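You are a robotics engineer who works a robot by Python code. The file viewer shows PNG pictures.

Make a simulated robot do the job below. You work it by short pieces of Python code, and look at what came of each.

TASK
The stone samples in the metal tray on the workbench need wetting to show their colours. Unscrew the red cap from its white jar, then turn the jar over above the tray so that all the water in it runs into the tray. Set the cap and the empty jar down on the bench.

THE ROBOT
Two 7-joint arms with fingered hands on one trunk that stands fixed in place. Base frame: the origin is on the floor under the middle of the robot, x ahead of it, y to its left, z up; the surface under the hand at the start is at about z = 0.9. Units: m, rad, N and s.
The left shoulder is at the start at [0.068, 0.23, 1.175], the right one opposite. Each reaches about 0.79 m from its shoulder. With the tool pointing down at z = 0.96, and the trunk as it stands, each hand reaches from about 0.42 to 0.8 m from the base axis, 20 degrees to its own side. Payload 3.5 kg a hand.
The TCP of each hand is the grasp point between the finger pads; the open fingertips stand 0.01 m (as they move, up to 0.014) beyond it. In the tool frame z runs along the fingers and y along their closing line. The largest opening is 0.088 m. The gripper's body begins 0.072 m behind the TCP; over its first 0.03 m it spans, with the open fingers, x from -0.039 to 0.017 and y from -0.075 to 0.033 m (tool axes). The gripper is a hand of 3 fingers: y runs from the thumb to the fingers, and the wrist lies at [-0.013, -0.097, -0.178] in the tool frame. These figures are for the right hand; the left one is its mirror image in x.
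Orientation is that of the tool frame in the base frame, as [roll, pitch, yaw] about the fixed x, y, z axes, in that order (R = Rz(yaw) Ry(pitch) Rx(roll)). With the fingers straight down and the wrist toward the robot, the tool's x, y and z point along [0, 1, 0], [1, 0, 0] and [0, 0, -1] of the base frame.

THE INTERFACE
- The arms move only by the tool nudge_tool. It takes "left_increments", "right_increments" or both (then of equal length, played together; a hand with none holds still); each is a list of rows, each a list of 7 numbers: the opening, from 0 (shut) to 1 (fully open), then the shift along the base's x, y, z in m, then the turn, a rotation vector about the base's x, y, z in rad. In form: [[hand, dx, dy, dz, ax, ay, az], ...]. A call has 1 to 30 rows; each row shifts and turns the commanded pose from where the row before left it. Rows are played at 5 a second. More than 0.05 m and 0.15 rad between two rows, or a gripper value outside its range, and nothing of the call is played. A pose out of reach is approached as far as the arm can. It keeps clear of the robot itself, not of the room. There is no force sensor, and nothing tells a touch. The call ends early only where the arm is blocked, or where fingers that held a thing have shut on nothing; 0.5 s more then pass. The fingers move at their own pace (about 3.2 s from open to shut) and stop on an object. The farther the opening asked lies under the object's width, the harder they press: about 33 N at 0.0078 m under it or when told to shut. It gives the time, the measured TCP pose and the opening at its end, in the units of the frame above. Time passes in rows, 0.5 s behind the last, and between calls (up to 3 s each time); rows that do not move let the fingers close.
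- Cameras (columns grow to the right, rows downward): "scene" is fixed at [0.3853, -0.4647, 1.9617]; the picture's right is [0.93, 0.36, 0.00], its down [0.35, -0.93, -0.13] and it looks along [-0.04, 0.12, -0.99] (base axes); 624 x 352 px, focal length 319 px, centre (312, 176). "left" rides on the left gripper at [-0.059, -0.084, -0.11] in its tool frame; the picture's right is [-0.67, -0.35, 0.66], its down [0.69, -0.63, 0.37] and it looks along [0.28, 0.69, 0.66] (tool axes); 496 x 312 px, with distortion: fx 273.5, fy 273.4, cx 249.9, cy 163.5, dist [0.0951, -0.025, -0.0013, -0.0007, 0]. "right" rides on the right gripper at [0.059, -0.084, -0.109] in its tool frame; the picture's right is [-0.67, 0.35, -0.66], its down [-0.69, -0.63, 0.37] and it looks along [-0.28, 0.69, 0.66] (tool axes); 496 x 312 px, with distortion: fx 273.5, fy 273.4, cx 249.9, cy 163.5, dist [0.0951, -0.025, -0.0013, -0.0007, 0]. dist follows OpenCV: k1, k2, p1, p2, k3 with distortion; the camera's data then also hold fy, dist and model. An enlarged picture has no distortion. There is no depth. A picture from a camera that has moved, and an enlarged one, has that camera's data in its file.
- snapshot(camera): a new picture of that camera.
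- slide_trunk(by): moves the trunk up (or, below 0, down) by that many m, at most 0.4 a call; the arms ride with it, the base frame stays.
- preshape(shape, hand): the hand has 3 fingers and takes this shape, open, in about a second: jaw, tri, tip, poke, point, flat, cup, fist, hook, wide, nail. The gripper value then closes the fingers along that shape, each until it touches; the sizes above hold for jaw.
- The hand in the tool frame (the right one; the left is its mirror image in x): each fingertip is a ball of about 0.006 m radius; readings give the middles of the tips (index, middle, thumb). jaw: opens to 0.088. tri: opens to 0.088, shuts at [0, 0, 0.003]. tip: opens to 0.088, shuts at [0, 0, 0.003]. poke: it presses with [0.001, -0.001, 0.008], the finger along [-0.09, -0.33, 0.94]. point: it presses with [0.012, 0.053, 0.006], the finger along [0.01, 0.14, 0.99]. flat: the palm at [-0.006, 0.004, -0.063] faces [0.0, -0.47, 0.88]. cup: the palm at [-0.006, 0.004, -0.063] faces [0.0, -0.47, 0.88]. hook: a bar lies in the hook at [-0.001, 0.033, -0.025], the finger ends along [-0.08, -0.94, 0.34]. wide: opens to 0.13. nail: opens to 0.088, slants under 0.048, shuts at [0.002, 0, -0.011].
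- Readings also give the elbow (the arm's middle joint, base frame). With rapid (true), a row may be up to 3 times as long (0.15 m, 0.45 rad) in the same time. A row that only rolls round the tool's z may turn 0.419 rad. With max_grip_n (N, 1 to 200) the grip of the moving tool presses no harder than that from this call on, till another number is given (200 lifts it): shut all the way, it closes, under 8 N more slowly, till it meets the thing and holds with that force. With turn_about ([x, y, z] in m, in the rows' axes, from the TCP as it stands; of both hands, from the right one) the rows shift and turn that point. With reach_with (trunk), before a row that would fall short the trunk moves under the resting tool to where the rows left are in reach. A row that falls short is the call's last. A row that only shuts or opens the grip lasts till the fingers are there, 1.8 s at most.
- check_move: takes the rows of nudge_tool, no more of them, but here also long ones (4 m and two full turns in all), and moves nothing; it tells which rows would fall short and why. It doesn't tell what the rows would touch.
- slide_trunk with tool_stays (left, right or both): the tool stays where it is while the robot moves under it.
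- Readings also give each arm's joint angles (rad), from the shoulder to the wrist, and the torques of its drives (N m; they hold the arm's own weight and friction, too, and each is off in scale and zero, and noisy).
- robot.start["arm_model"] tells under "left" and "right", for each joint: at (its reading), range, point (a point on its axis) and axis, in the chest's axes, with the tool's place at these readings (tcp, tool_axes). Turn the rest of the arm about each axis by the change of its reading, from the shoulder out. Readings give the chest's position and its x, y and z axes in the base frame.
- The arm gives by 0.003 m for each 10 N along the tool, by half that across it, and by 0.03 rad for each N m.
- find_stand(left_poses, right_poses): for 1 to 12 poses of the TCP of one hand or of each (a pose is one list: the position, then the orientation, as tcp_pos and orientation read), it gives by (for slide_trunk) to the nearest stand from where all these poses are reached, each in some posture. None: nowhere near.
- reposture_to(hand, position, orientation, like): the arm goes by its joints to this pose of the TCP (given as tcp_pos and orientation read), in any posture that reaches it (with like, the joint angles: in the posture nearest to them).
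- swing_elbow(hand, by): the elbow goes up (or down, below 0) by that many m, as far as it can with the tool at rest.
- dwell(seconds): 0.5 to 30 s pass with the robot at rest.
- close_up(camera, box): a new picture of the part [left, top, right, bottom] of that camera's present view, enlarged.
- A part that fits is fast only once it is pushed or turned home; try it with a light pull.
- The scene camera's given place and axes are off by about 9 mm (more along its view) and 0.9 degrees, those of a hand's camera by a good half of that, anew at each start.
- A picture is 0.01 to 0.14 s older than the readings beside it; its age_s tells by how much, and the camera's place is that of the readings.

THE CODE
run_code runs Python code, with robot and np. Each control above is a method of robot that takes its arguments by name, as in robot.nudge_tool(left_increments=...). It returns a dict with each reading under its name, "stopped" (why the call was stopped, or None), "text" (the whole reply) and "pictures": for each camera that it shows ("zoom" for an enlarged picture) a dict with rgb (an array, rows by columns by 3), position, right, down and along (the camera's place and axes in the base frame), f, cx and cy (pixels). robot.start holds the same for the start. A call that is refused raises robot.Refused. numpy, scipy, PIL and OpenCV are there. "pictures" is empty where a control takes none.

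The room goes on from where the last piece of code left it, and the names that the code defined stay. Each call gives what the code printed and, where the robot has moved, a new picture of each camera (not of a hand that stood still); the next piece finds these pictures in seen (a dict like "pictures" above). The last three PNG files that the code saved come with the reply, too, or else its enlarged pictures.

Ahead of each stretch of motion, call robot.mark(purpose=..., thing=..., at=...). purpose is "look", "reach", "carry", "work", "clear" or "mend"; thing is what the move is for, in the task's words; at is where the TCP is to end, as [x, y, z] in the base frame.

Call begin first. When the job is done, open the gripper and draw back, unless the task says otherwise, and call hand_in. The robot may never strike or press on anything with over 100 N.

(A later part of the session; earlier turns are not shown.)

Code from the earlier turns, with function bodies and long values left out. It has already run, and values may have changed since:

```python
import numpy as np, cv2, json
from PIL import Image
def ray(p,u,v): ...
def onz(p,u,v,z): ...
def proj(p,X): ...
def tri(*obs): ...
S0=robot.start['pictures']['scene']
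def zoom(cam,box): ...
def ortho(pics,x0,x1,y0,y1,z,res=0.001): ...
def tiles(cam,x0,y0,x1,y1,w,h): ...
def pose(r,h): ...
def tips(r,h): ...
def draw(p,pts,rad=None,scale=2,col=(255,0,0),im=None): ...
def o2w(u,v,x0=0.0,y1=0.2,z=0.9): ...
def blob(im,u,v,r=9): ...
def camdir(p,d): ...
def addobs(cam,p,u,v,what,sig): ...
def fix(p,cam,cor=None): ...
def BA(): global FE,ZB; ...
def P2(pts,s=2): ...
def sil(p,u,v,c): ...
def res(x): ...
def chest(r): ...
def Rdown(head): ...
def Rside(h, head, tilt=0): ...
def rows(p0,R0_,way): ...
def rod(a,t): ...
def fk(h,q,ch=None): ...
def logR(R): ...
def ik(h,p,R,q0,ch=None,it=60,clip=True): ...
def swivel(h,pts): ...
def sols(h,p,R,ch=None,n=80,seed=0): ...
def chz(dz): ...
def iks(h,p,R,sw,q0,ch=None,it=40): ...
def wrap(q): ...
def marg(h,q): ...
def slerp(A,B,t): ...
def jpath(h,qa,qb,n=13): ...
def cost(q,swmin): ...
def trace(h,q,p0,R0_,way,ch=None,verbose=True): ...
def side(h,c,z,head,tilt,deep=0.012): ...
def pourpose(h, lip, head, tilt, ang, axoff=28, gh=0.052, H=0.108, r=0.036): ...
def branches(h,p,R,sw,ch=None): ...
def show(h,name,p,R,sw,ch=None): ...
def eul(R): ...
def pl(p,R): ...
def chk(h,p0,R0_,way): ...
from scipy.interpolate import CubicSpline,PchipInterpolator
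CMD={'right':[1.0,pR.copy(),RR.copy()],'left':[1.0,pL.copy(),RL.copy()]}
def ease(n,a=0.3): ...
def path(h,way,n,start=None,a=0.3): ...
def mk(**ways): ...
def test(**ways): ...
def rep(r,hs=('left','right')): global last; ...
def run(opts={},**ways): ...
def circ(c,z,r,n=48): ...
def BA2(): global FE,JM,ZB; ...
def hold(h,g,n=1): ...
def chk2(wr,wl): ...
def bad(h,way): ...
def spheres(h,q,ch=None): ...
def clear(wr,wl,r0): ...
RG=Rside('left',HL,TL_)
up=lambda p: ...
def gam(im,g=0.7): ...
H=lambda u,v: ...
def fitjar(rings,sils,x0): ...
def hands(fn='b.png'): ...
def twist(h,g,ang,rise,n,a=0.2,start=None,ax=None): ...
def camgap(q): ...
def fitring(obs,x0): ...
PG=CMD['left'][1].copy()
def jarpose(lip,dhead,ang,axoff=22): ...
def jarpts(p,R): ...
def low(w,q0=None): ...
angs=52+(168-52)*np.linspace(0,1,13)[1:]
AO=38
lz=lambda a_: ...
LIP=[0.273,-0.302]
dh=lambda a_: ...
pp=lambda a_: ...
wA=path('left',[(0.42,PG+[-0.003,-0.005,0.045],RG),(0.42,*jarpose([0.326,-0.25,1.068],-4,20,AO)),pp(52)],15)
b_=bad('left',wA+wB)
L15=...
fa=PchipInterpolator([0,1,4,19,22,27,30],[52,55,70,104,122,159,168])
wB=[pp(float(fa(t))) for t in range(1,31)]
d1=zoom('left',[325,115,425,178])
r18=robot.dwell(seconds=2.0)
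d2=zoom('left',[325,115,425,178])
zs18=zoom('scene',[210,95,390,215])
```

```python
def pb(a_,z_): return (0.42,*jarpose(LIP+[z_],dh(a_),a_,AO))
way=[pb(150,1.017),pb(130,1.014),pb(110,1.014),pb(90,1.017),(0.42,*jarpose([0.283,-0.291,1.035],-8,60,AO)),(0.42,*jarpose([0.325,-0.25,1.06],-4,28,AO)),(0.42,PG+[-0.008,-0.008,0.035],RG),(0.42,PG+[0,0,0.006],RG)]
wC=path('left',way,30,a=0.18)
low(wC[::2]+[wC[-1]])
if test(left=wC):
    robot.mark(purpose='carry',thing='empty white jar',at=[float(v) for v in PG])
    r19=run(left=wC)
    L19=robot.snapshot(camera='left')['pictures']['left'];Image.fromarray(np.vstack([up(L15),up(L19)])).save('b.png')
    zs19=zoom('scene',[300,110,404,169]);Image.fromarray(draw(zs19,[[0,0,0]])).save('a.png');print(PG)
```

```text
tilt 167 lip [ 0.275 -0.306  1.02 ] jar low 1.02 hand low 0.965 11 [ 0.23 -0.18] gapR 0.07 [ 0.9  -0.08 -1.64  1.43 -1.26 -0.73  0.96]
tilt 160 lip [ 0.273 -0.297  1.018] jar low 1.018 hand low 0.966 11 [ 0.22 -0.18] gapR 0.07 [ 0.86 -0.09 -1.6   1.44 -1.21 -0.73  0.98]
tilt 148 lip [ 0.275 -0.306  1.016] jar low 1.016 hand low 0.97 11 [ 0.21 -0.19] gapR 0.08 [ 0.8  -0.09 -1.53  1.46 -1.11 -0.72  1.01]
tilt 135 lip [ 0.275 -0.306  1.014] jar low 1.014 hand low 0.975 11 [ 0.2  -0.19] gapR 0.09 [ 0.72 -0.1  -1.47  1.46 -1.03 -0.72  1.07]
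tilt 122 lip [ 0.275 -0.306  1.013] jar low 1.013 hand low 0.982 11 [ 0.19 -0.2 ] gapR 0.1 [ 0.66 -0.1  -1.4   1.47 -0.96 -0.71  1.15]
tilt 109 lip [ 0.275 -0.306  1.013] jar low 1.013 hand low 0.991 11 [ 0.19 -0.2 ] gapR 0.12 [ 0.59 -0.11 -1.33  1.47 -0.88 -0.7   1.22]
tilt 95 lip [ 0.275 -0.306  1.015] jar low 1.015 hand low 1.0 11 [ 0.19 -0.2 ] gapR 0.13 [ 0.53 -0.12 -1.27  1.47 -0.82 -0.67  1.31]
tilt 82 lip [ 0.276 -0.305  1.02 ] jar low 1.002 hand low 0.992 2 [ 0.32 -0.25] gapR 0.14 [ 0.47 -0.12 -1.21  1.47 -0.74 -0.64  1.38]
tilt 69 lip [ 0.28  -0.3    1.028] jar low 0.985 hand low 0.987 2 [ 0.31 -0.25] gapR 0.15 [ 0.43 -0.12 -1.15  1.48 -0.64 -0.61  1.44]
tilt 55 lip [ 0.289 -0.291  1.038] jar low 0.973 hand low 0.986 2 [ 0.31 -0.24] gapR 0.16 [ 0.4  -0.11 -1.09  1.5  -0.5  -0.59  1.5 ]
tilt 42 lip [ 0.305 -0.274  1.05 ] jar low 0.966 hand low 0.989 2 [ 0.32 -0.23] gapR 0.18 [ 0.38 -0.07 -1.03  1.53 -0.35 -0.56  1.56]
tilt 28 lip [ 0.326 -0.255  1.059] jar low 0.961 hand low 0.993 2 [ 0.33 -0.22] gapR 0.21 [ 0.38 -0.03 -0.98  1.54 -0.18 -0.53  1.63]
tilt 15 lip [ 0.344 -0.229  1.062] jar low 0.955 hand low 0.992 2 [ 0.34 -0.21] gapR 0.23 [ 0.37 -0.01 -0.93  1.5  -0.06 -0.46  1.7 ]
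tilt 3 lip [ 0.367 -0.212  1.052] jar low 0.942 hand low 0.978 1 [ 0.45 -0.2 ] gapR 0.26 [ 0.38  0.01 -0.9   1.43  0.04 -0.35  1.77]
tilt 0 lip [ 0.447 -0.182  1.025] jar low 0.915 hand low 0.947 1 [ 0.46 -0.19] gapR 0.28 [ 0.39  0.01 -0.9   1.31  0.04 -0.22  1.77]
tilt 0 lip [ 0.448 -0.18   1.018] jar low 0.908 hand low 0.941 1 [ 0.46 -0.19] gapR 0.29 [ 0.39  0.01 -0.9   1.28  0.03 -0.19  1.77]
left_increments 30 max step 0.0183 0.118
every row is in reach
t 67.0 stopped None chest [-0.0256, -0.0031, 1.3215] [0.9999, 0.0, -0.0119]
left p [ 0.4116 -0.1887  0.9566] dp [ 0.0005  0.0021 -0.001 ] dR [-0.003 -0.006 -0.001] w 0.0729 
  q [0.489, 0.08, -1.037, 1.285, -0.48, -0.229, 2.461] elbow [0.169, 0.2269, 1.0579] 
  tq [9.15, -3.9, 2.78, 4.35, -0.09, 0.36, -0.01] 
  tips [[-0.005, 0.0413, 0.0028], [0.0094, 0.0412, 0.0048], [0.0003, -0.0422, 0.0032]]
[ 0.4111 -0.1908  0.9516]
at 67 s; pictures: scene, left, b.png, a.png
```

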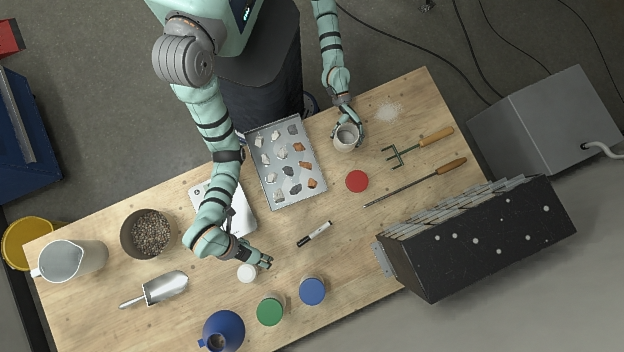

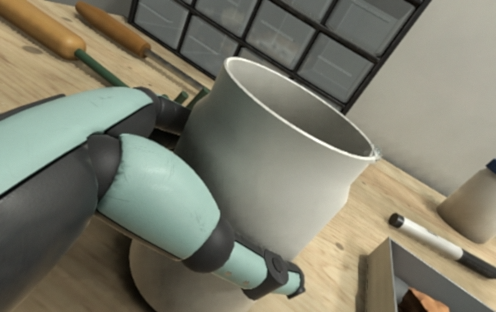

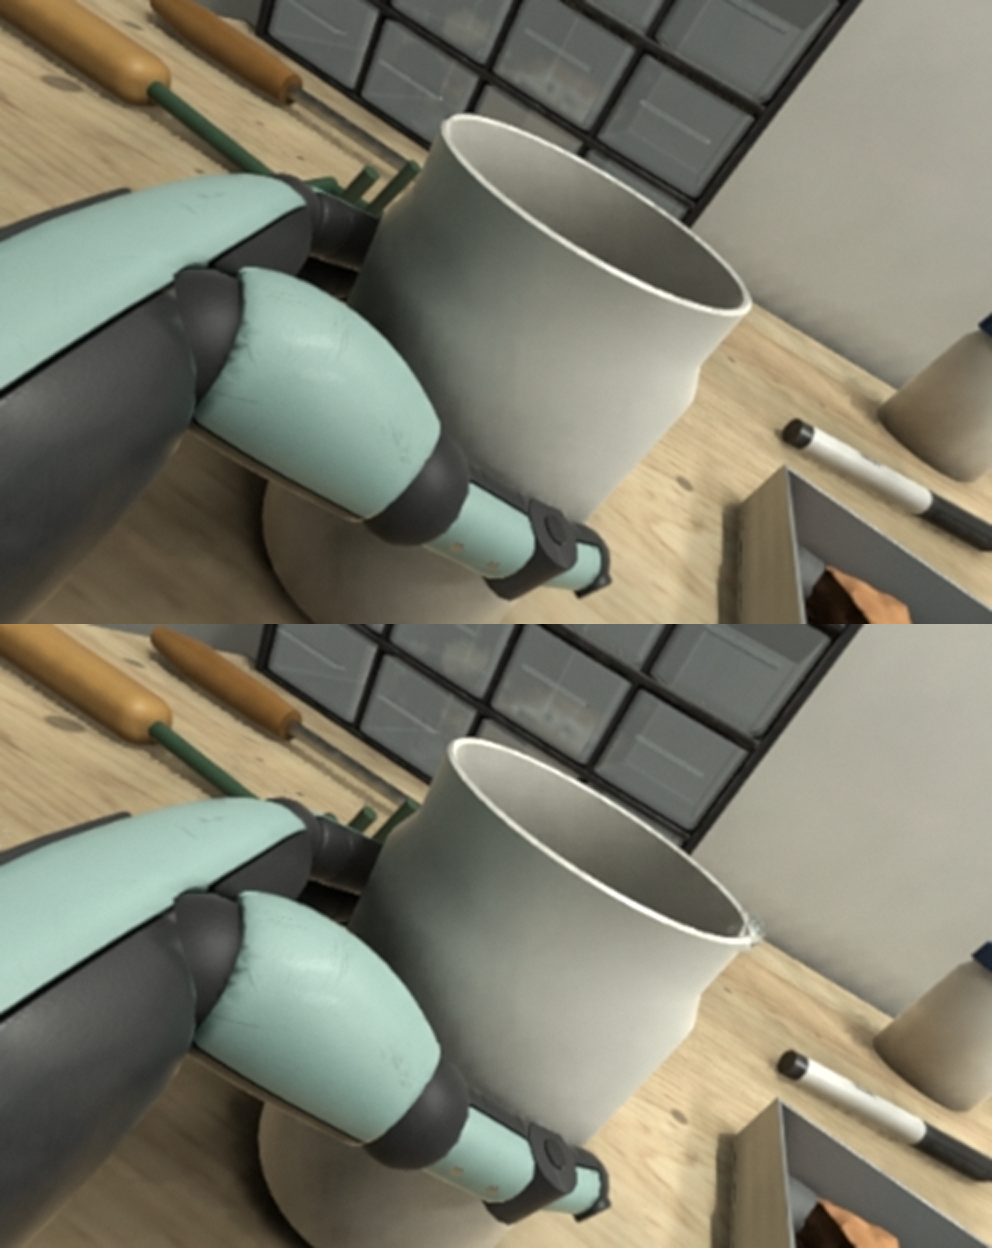

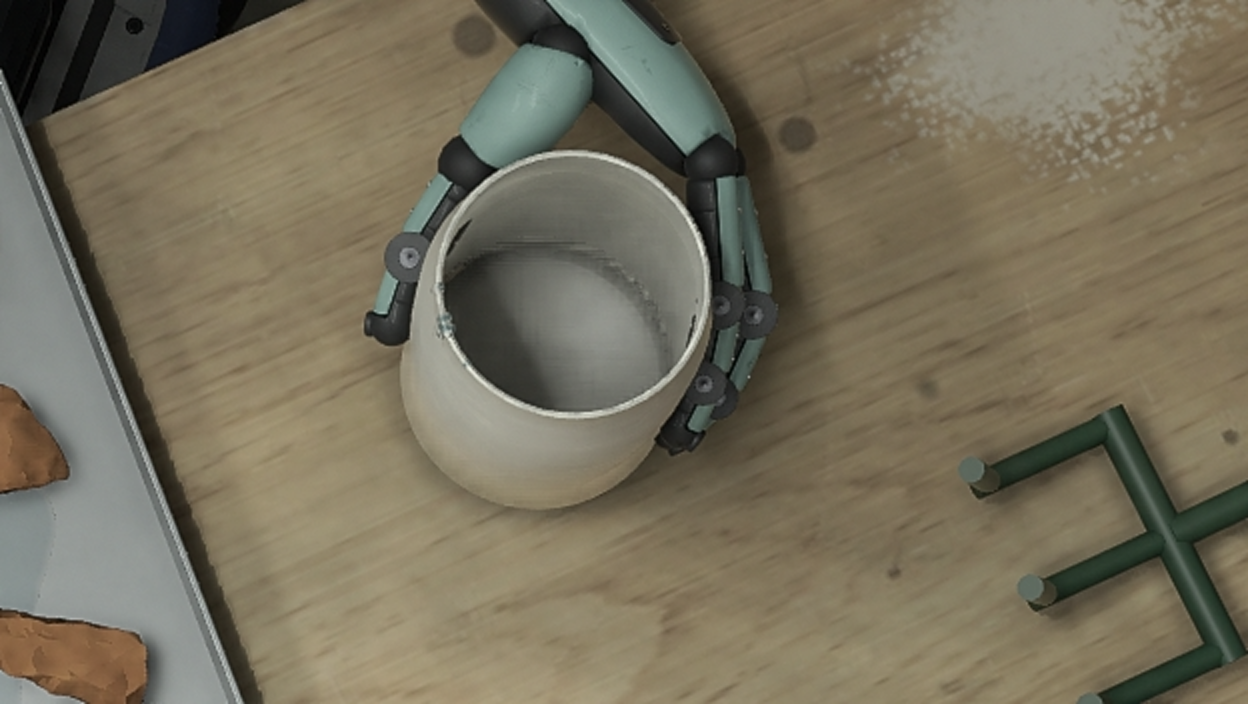

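```python
CMD['left'][1]=pose(r19,'left')[0]
pd=np.r_[CMD['left'][1][:2],0.9503]
r20=run(left=path('left',[(0.42,pd,RG)],2))
CMD['left'][1]=pose(r20,'left')[0]
if CMD['left'][1][2]<0.9528:
    p0=CMD['left'][1].copy();end=p0+[-0.005,0.16,0.10]
    wl=hold('left',0.85)+path('left',[(0.95,p0+[0,0.07,0.022],RG),(1.0,end,RG)],9,start=(0.85,p0,RG))
    if test(left=wl):
        robot.mark(purpose='clear',thing='empty white jar',at=[float(v) for v in end])
        r21=run(left=wl)
        zs21=zoom('scene',[230,100,410,215]);Image.fromarray(draw(zs21,[[0,0,-5]])).save('a.png')
        S21=robot.snapshot(camera='scene')['pictures']['scene']
        Image.fromarray(np.vstack([S0['rgb'],S21['rgb']])).resize((1248,1408),Image.LANCZOS).save('b.png')
```

```text
t 67.7 stopped None chest [-0.0242, -0.0027, 1.3195] [0.9999, 0.0, -0.0119]
left p [ 0.4119 -0.1892  0.9505] dp [ 0.0003 -0.0005  0.0002] dR [-0.003 -0.006 -0.001] w 0.0729 
  q [0.475, 0.065, -1.019, 1.258, -0.506, -0.201, 2.449] elbow [0.1614, 0.2237, 1.061] 
  tq [8.64, -3.94, 2.29, 3.71, -0.06, 0.19, -0.08] 
  tips [[-0.005, 0.0413, 0.0028], [0.0094, 0.0412, 0.0048], [0.0003, -0.0422, 0.0032]]
left_increments 10 max step 0.0278 0.0
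every row is in reach
t 71.2 stopped None chest [-0.0248, -0.0016, 1.3211] [0.9999, 0.0, -0.0121]
left p [ 0.4067 -0.0293  1.0499] dp [-0.0002 -0.0001 -0.0006] dR [-0.003 -0.006  0.001] w 0.1298 
  q [0.56, 0.717, -1.093, 1.943, -0.106, -0.394, 2.539] elbow [0.1864, 0.4005, 1.1268] 
  tq [9.9, 3.44, 4.63, 3.36, -0.11, 0.13, -0.05] 
  tips [[-0.0049, 0.0699, -0.0128], [0.0099, 0.0707, -0.0114], [-0.0001, -0.0699, -0.0112]]
at 71 s; pictures: scene, left, a.png, b.png
```

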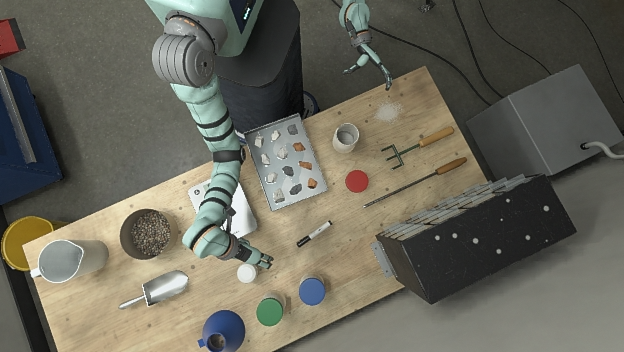

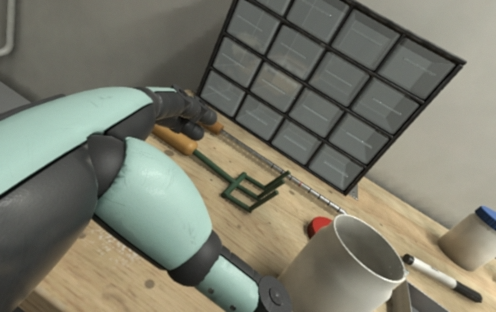

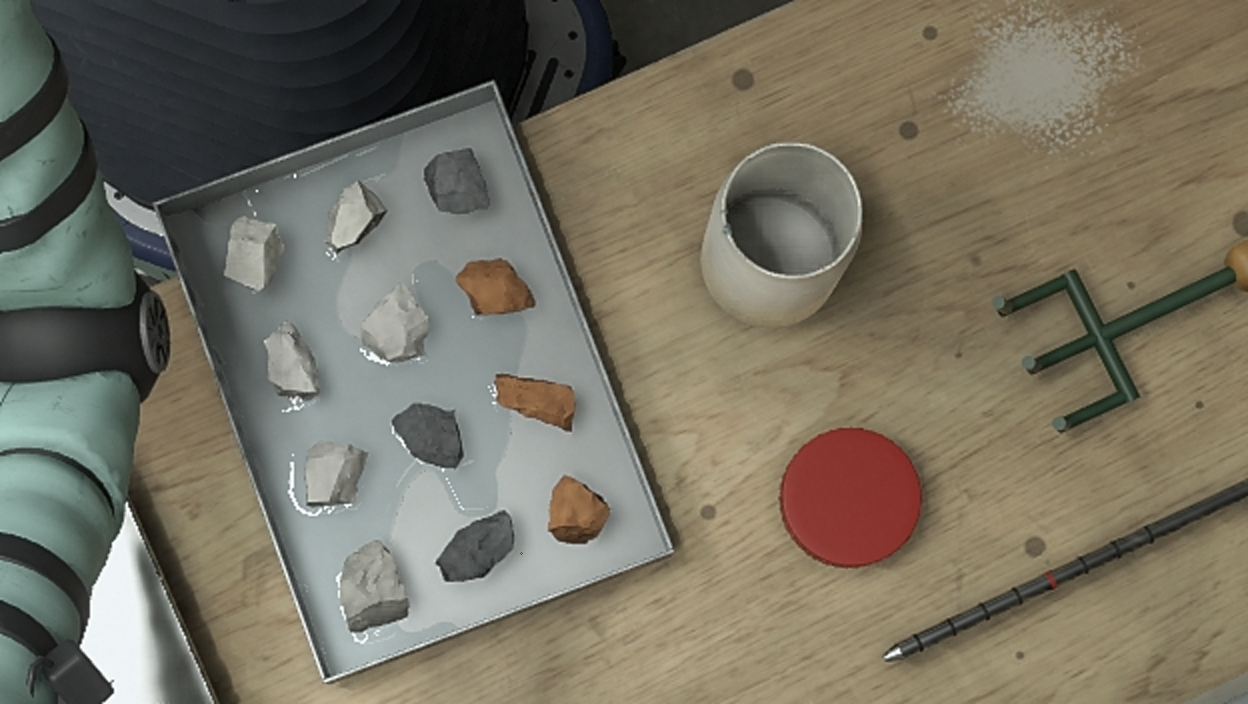

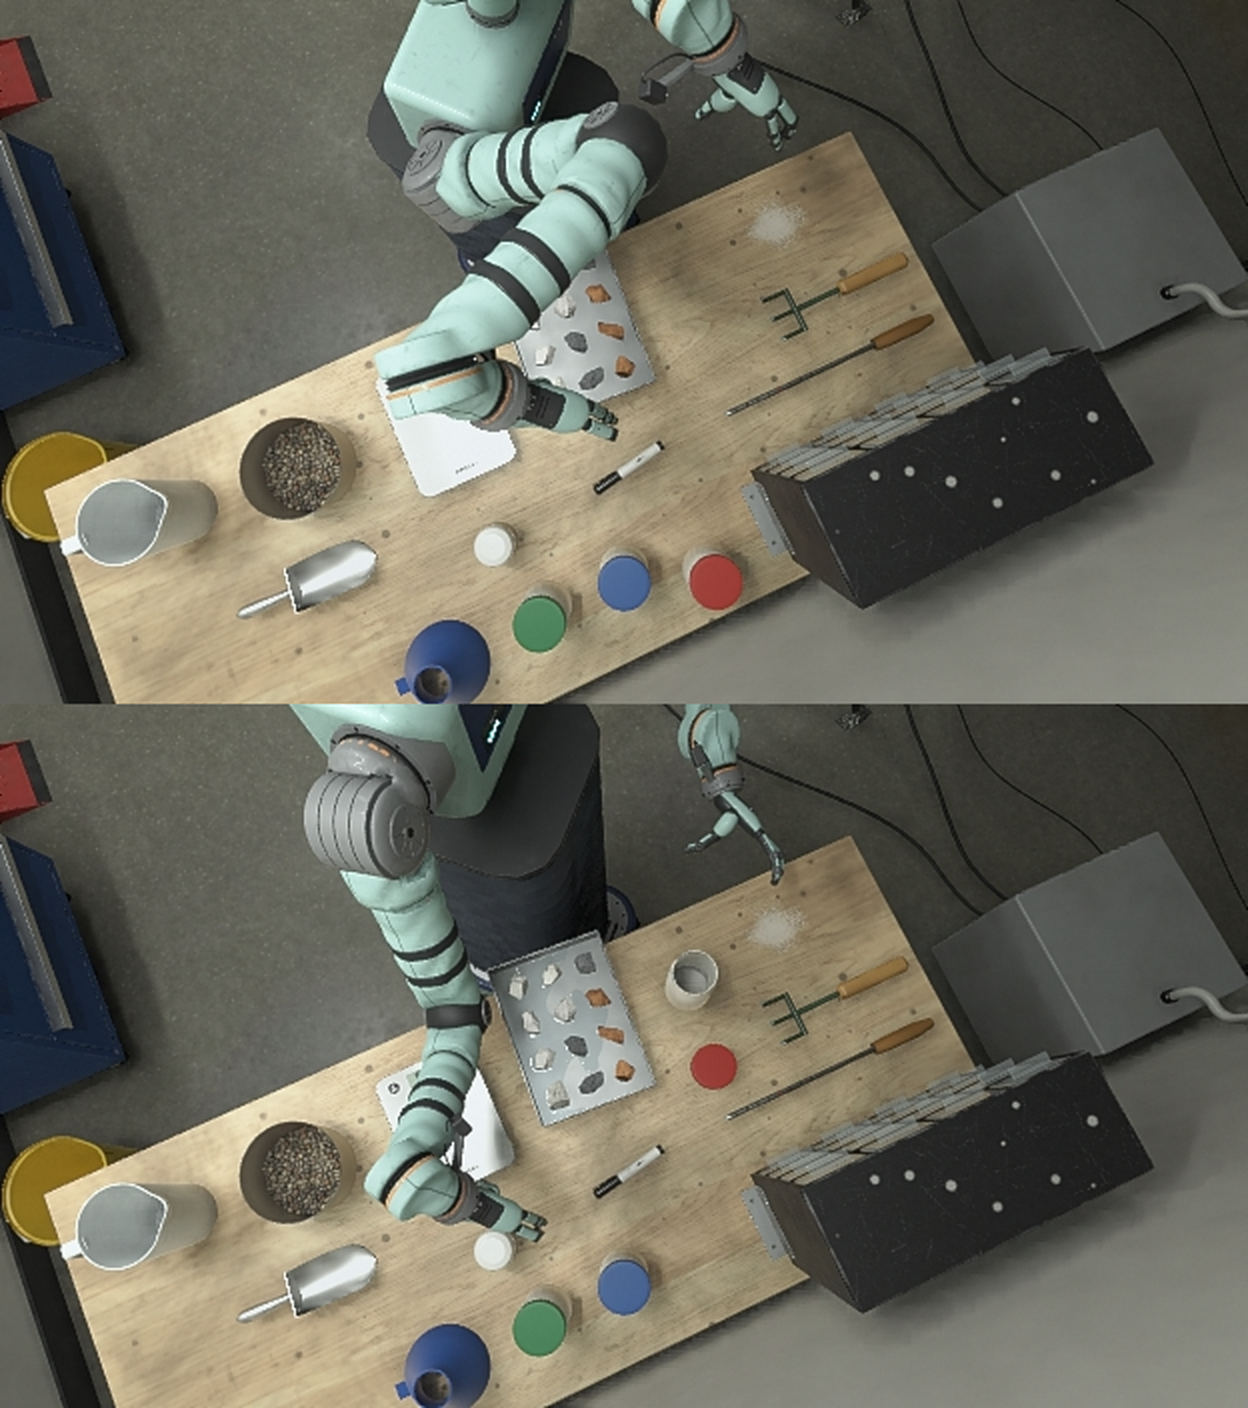

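Request:
hand_in()

```text
Handed in.
```

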